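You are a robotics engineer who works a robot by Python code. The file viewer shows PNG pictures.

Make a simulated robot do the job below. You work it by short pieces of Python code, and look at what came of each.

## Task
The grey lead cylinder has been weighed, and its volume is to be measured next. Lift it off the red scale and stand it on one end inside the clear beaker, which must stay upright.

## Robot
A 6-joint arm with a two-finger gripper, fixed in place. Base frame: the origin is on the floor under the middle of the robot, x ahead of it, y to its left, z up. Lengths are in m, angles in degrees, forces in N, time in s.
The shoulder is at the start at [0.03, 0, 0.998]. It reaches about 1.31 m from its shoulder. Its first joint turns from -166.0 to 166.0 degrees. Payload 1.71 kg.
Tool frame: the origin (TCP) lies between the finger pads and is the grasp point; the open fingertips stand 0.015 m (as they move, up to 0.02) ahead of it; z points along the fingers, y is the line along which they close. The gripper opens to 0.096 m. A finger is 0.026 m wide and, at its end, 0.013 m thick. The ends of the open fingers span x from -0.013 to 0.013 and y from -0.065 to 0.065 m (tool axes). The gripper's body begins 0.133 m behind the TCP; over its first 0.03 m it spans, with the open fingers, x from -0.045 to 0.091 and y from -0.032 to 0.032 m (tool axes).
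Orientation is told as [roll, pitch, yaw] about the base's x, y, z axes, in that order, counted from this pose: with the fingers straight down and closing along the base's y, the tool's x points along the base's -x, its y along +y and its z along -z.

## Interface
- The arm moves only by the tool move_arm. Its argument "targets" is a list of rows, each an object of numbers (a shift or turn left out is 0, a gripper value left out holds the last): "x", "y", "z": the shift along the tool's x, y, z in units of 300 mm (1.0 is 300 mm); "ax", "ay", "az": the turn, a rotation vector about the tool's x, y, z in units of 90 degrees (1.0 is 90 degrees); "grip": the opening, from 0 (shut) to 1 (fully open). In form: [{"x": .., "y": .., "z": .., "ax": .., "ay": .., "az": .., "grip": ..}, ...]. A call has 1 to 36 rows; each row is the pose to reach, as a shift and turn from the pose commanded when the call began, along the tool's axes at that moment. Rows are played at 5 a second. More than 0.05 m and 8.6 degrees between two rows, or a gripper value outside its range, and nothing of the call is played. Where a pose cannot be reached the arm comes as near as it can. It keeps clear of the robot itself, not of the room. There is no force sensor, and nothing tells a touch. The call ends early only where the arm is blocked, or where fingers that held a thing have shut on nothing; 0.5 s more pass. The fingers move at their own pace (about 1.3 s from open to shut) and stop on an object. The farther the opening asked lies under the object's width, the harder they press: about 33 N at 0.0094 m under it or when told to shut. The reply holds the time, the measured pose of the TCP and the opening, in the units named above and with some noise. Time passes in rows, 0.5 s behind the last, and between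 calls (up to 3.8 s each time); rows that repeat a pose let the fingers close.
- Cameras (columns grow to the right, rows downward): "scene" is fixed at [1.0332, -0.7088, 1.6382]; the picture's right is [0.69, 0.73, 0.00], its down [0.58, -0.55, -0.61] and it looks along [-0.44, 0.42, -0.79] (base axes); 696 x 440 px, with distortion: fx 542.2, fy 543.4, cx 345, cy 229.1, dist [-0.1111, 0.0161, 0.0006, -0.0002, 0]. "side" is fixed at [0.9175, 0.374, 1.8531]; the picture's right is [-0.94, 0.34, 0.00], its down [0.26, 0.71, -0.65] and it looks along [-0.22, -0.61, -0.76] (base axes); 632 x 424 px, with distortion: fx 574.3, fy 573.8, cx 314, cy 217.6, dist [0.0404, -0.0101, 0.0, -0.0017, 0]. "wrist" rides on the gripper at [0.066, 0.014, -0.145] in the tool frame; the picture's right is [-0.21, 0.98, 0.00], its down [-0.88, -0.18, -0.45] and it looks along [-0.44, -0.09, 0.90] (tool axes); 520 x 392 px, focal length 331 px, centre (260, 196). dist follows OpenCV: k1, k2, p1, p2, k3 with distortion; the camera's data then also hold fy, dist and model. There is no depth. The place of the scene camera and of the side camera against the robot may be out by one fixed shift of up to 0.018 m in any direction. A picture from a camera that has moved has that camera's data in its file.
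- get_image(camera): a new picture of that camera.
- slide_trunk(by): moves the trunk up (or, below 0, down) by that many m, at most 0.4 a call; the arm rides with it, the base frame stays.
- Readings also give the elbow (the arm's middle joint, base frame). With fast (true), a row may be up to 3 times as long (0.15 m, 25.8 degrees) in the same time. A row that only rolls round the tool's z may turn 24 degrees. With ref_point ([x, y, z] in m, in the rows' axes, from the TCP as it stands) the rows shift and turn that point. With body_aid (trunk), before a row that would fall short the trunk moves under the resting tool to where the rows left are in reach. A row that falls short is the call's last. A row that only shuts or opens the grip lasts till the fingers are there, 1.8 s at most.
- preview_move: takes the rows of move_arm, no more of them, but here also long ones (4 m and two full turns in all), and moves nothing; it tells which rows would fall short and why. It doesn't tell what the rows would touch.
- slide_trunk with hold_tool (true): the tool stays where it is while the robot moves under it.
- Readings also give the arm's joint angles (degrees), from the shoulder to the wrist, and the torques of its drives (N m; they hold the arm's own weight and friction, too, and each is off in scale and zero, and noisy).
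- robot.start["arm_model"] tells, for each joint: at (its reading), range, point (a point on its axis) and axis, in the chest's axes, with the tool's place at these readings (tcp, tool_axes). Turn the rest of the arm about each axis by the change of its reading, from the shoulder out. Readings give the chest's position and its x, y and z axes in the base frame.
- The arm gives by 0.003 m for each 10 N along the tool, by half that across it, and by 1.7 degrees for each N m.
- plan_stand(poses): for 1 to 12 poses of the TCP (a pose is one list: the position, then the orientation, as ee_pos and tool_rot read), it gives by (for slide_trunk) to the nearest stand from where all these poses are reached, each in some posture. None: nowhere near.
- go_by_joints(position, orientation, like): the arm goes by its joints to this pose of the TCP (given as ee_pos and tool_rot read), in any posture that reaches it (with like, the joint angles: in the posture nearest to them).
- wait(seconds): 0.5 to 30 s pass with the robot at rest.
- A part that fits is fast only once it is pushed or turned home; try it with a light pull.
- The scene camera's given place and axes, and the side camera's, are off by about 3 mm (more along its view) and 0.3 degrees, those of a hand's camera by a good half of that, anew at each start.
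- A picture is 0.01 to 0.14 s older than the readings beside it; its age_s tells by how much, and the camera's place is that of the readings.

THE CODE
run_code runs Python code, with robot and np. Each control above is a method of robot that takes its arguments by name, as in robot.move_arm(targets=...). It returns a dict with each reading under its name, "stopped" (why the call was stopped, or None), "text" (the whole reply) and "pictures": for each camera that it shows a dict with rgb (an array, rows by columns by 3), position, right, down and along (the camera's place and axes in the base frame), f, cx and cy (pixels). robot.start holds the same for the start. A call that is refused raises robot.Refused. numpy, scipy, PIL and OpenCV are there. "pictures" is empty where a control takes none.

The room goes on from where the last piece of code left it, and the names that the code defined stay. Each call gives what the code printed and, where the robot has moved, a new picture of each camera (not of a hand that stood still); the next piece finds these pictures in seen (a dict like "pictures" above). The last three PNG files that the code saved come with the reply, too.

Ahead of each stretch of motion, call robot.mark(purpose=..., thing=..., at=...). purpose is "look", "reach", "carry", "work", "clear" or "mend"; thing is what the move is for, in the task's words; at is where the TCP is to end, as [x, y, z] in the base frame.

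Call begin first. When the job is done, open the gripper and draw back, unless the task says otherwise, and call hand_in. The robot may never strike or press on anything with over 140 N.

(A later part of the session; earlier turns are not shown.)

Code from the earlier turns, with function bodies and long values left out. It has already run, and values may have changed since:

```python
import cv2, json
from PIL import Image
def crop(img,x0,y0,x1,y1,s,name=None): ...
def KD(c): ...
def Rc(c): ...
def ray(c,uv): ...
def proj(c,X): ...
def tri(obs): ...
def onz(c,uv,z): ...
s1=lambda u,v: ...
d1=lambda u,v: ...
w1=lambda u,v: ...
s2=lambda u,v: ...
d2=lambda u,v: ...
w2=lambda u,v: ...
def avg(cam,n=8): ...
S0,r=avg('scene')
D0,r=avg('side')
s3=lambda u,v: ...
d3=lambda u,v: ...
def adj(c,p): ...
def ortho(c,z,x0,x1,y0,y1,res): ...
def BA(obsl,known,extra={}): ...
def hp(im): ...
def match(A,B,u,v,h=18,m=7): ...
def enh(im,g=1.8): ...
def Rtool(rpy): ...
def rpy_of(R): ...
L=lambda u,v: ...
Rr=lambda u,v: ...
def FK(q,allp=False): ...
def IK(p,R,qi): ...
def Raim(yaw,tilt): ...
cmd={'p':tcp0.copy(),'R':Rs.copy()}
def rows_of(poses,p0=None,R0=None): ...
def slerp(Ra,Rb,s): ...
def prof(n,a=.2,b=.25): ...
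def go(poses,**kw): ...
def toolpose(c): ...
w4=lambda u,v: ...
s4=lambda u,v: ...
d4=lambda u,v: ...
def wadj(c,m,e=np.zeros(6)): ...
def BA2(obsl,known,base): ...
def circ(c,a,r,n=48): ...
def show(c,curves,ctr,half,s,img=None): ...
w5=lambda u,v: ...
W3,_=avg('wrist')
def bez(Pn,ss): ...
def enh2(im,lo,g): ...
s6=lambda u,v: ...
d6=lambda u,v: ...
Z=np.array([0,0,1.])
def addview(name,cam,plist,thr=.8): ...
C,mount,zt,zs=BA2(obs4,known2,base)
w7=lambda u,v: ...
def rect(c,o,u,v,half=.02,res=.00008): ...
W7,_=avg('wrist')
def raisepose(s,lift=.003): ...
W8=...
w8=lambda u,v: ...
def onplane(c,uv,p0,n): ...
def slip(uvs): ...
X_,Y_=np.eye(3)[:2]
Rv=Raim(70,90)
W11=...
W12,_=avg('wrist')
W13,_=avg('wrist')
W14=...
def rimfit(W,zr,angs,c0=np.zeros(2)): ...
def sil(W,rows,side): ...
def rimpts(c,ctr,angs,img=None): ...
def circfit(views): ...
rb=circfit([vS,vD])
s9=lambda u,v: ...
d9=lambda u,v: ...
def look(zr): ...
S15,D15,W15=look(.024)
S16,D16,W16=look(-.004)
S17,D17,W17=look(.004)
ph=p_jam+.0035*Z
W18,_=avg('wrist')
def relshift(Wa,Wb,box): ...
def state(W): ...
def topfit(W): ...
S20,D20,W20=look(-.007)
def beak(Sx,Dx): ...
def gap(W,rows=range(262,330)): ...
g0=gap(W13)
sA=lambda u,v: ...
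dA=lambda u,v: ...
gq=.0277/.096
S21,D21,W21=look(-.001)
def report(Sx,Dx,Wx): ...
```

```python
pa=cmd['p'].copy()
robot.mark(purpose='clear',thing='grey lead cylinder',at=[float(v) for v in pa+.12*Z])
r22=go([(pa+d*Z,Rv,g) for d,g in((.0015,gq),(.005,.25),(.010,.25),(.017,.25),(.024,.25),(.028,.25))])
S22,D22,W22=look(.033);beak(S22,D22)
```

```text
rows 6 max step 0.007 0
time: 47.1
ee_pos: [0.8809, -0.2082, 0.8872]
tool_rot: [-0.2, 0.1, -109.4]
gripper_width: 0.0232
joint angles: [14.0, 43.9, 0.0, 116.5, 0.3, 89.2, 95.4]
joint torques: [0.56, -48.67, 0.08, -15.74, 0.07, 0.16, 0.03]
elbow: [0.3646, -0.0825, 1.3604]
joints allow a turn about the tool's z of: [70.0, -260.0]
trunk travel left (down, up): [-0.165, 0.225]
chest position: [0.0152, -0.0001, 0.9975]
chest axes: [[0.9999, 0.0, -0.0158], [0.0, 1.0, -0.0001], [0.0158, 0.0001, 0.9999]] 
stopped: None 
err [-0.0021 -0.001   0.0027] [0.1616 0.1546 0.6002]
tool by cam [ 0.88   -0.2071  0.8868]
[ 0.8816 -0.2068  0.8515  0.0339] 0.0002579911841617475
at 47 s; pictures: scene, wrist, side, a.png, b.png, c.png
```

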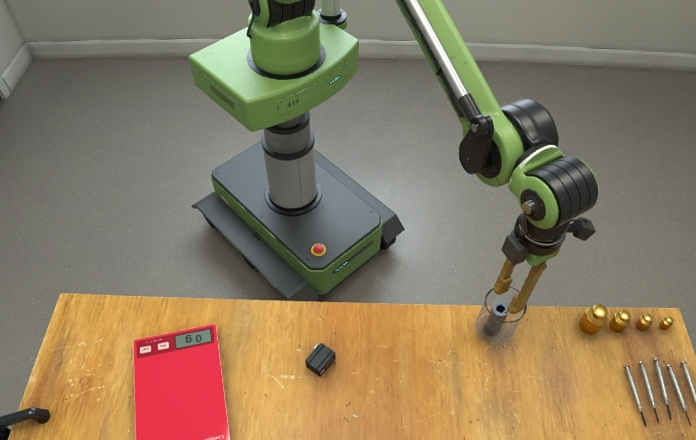

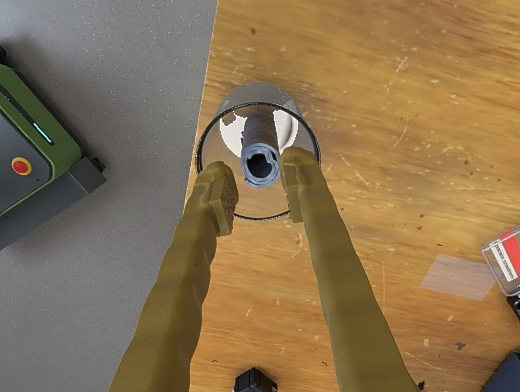

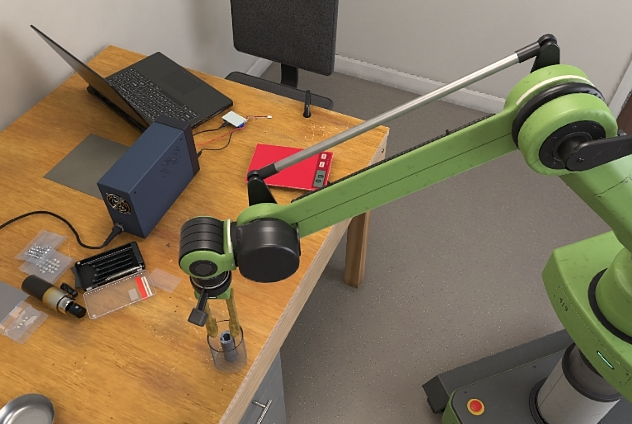

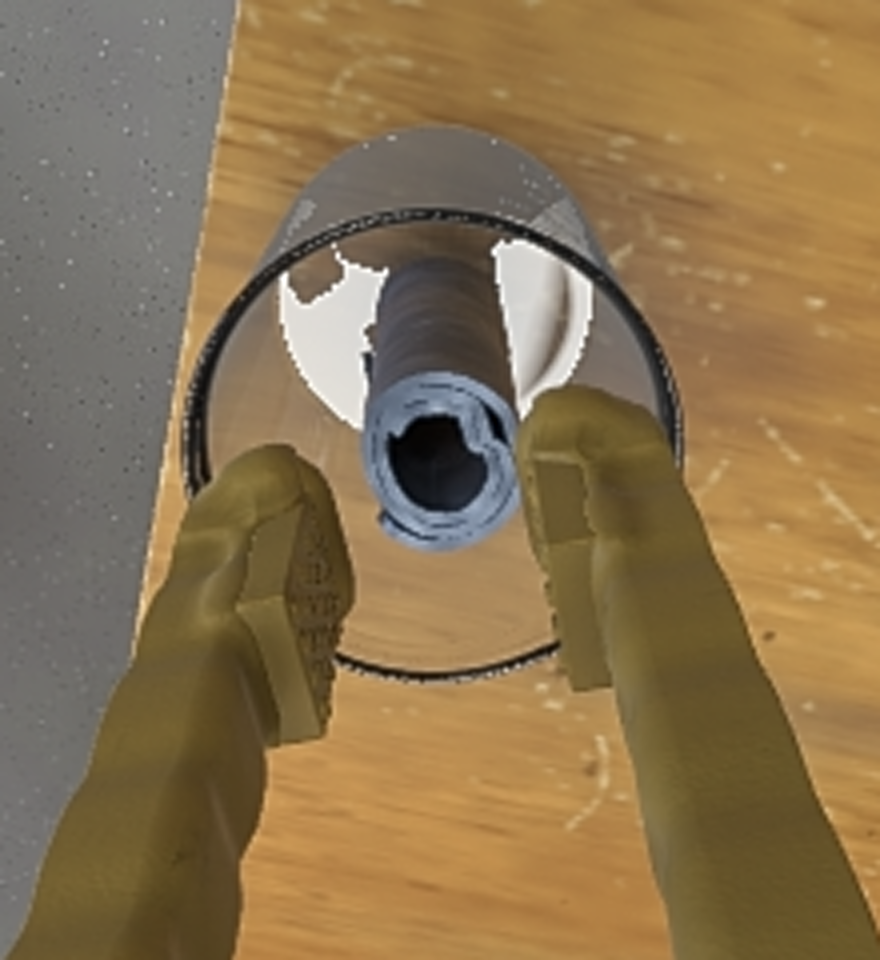

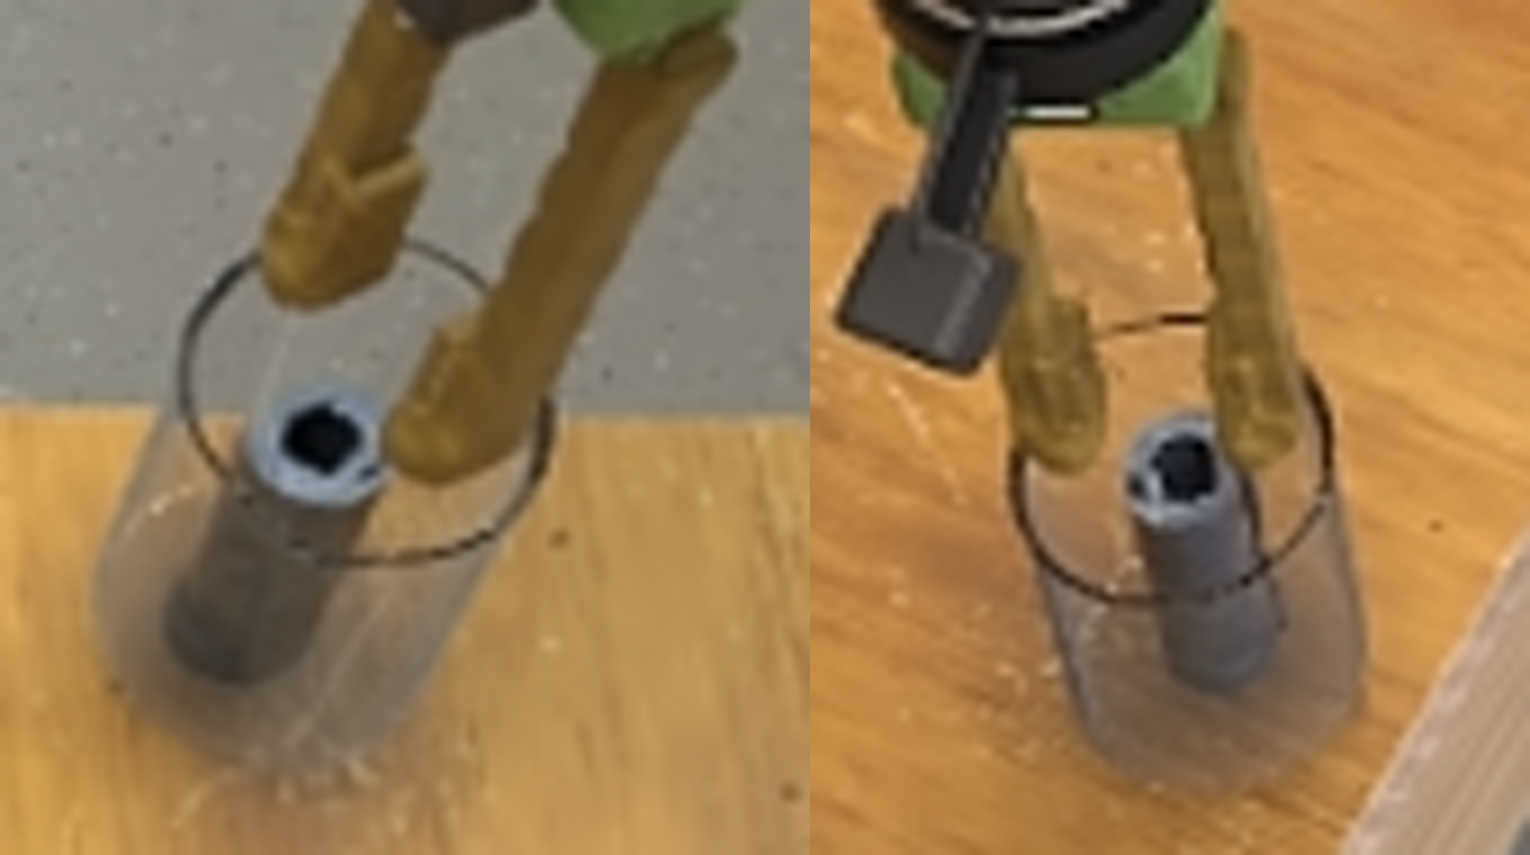

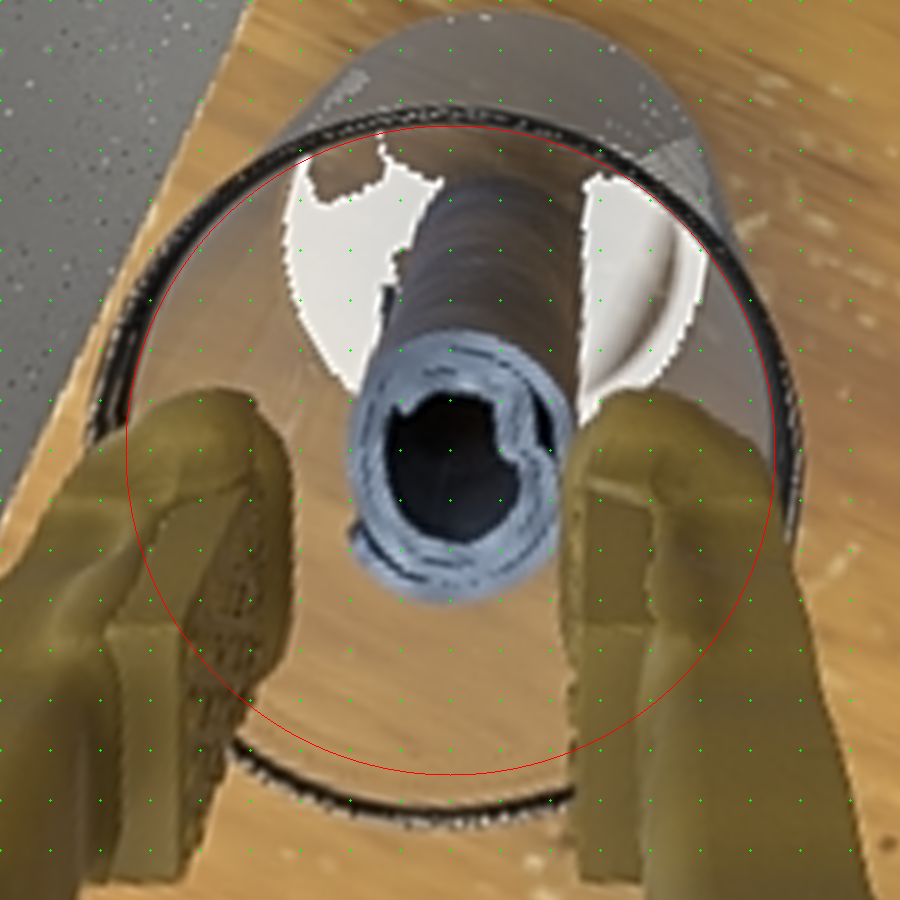

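```python
pa=cmd['p'].copy();pe=pa+[-.02,0,.11]
robot.mark(purpose='clear',thing='grey lead cylinder',at=[float(v) for v in pe])
r23=go([(pa+(pe-pa)*s,Rv,min(1,.25+.14*(i+1))) for i,s in enumerate(prof(7,.3,.4))])
S23,_=avg('scene');D23,_=avg('side');beak(S23,D23);beak(S0,D0)
Image.fromarray(np.hstack([crop(S23['rgb'],465,260,555,355,9),crop(D23['rgb'],185,285,265,380,9)])).save('a.png')
df=lambda a,b:np.clip(np.abs(a['rgb'].astype(int)-b['rgb'])*3,0,255).astype(np.uint8)
Image.fromarray(np.hstack([df(S23,S0)[16:],df(D23,D0)])).save('b.png')
print(tri([(C['S'],sA(322,441)),(C['D'],dA(1182,468))]),tri([(C['S'],sA(236,622)),(C['D'],dA(1226,645))]))
```

```text
rows 7 max step 0.0245 0
time: 48.9
ee_pos: [0.8586, -0.2064, 0.996]
tool_rot: [0.0, -0.2, -109.4]
gripper_width: 0.0959
joint angles: [14.3, 36.4, 0.0, 107.5, 0.1, 89.2, 95.0]
joint torques: [0.68, -45.66, -0.01, -16.43, -0.09, 0.22, 0.03]
elbow: [0.3151, -0.0745, 1.3995]
joints allow a turn about the tool's z of: [70.0, -260.0]
trunk travel left (down, up): [-0.165, 0.225]
chest position: [0.0153, -0.0002, 0.9974]
chest axes: [[0.9999, 0.0, -0.0158], [0.0, 1.0, -0.0001], [0.0158, 0.0001, 0.9999]] 
stopped: None 
err [-0.0044  0.0008  0.0015] [-0.1883  0.0674  0.6   ]
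[ 0.8816 -0.2067  0.8514  0.0339] 0.00027074044947758596
[ 0.882  -0.2077  0.8515  0.0339] 0.00028042260867314813
(array([ 0.8793, -0.2119,  0.839 ]), [array([0.2, 0.1]), array([ 0.1, -0. ])]) (array([ 0.8785, -0.2095,  0.7597]), [array([0.2, 0.2]), array([ 0.2, -0.1])])
at 49 s; pictures: scene, wrist, side, a.png, b.png
```

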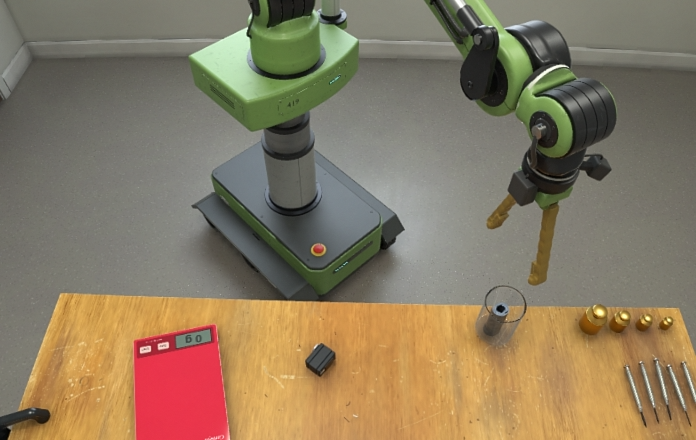

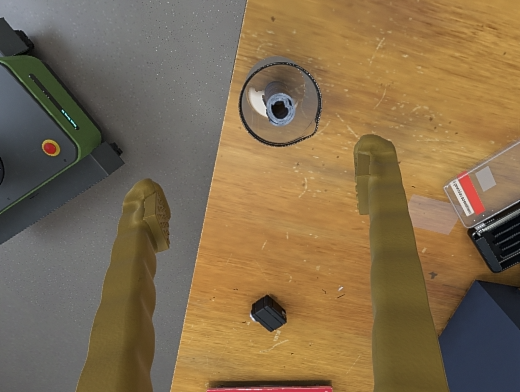

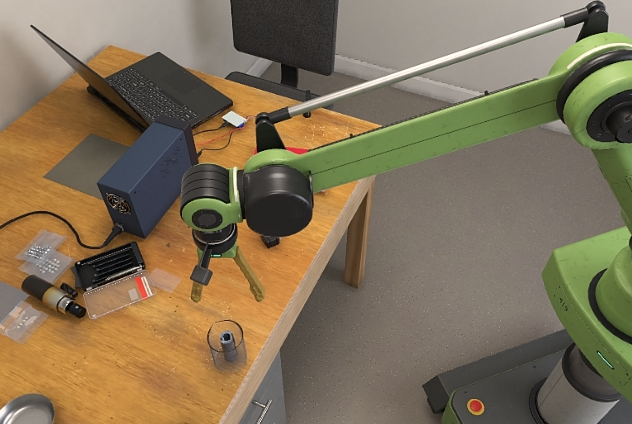

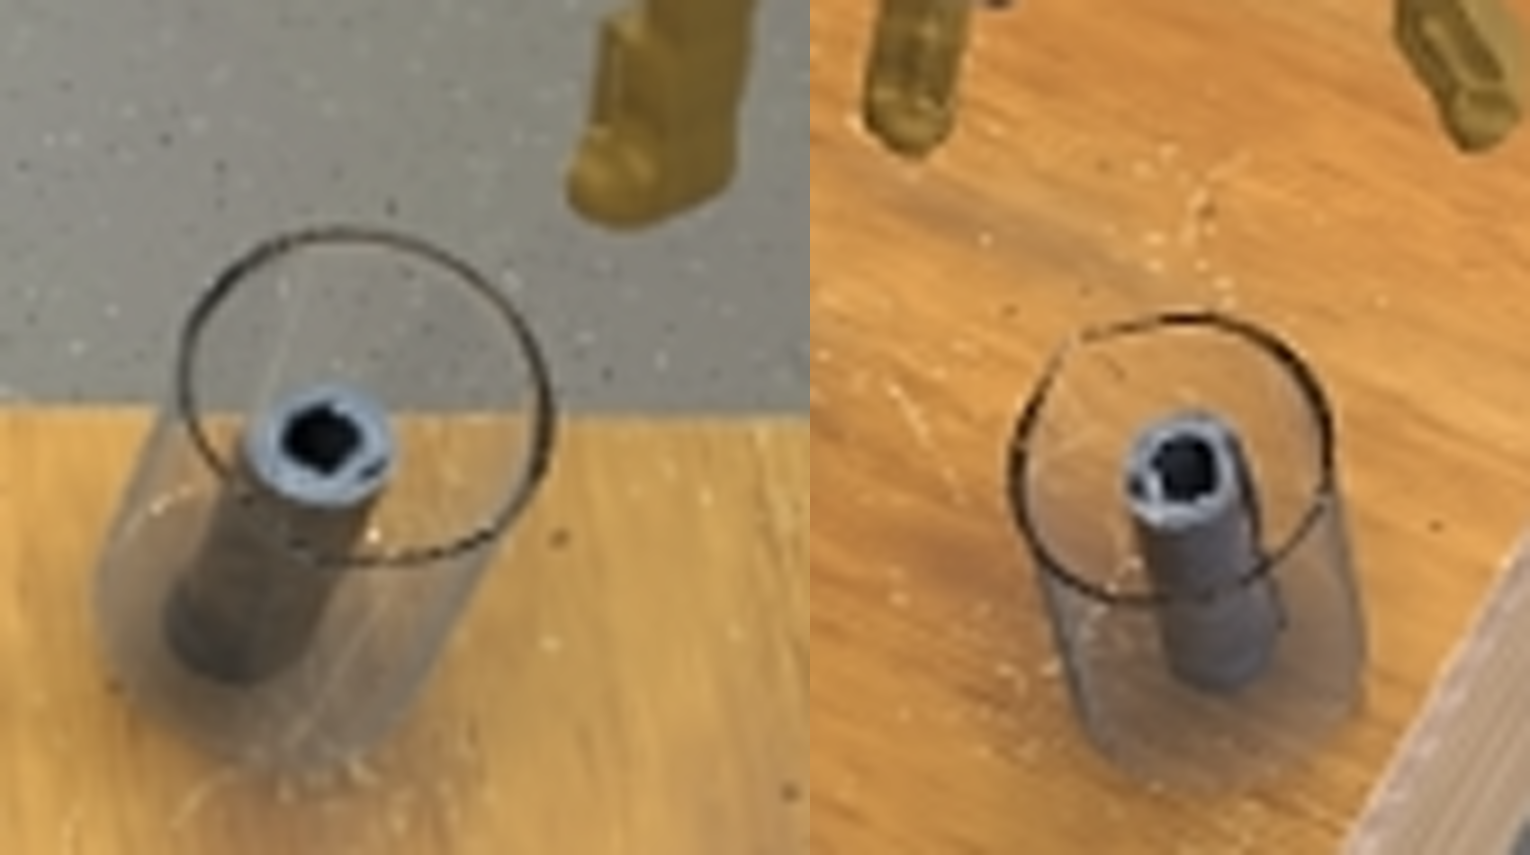

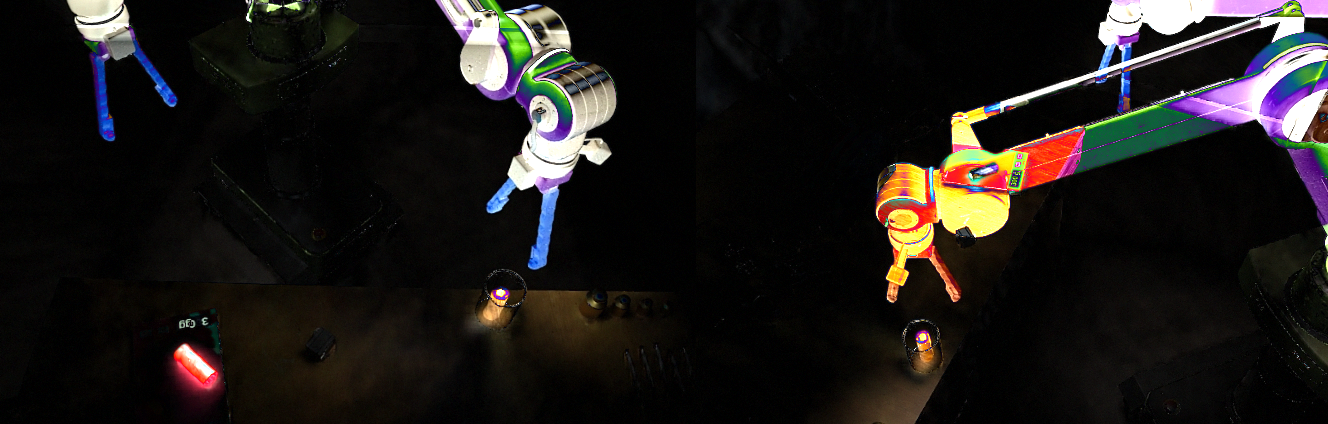

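```python
ims=[rect(dict(C[n],rgb=I['rgb']),np.array([.8817,-.207,.8525]),Y_,X_,.045,.0002)[:450,:450] for n,I in(('S',S0),('S',S23),('D',D0),('D',D23))]
W23,_=avg('wrist');w=rect(wadj(W23,mount),np.array([.8817,-.207,.8525]),Y_,X_,.045,.0002)[:450,:450]
Image.fromarray(np.vstack([np.hstack(ims[:2]+[w]),np.hstack(ims[2:]+[w*0])])).save('a.png')
```

```text
at 49 s; pictures: a.png
```

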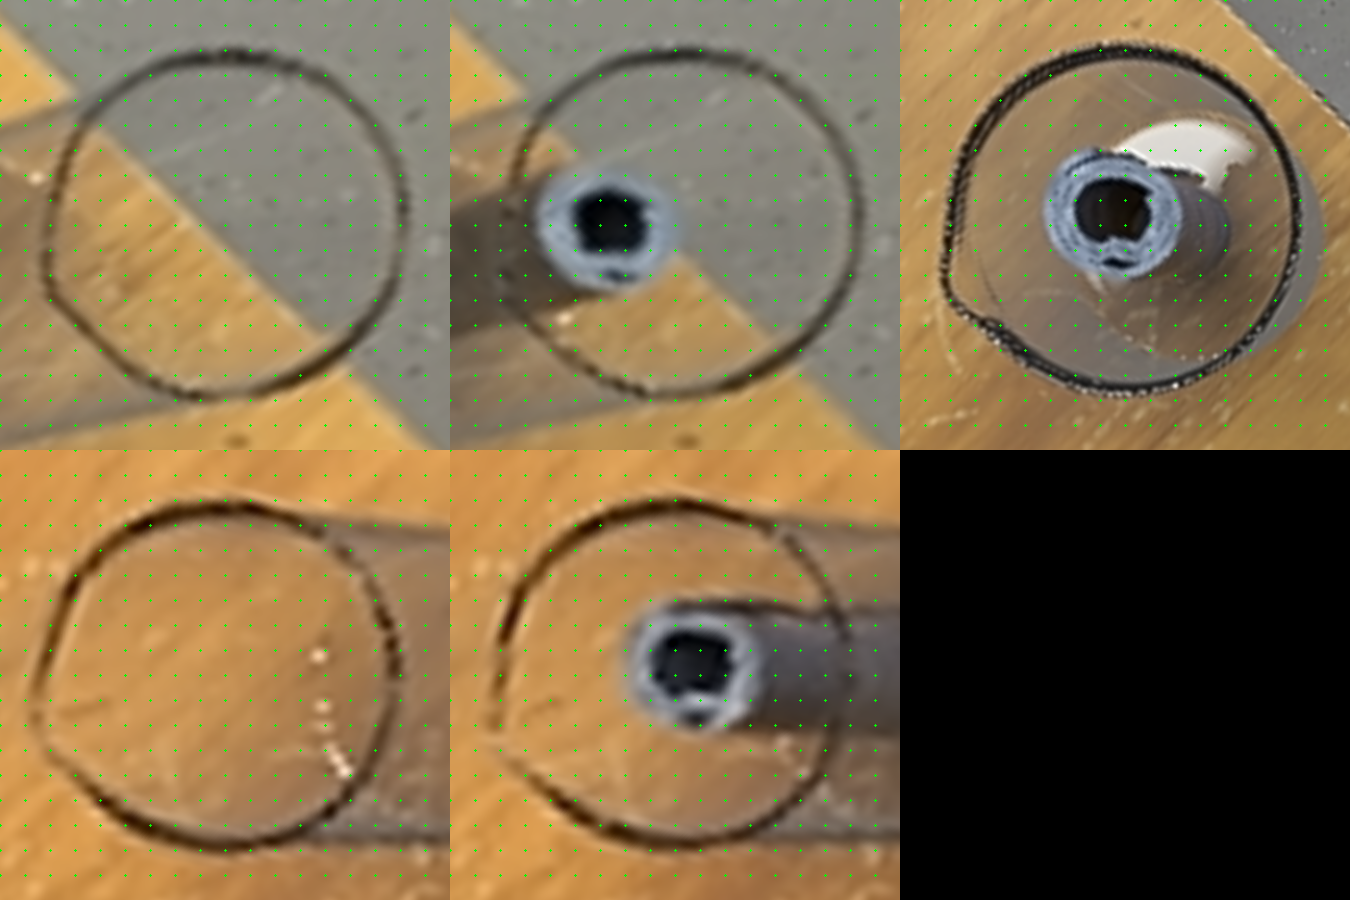

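Request:
hand_in()

```text
Handed in.
```

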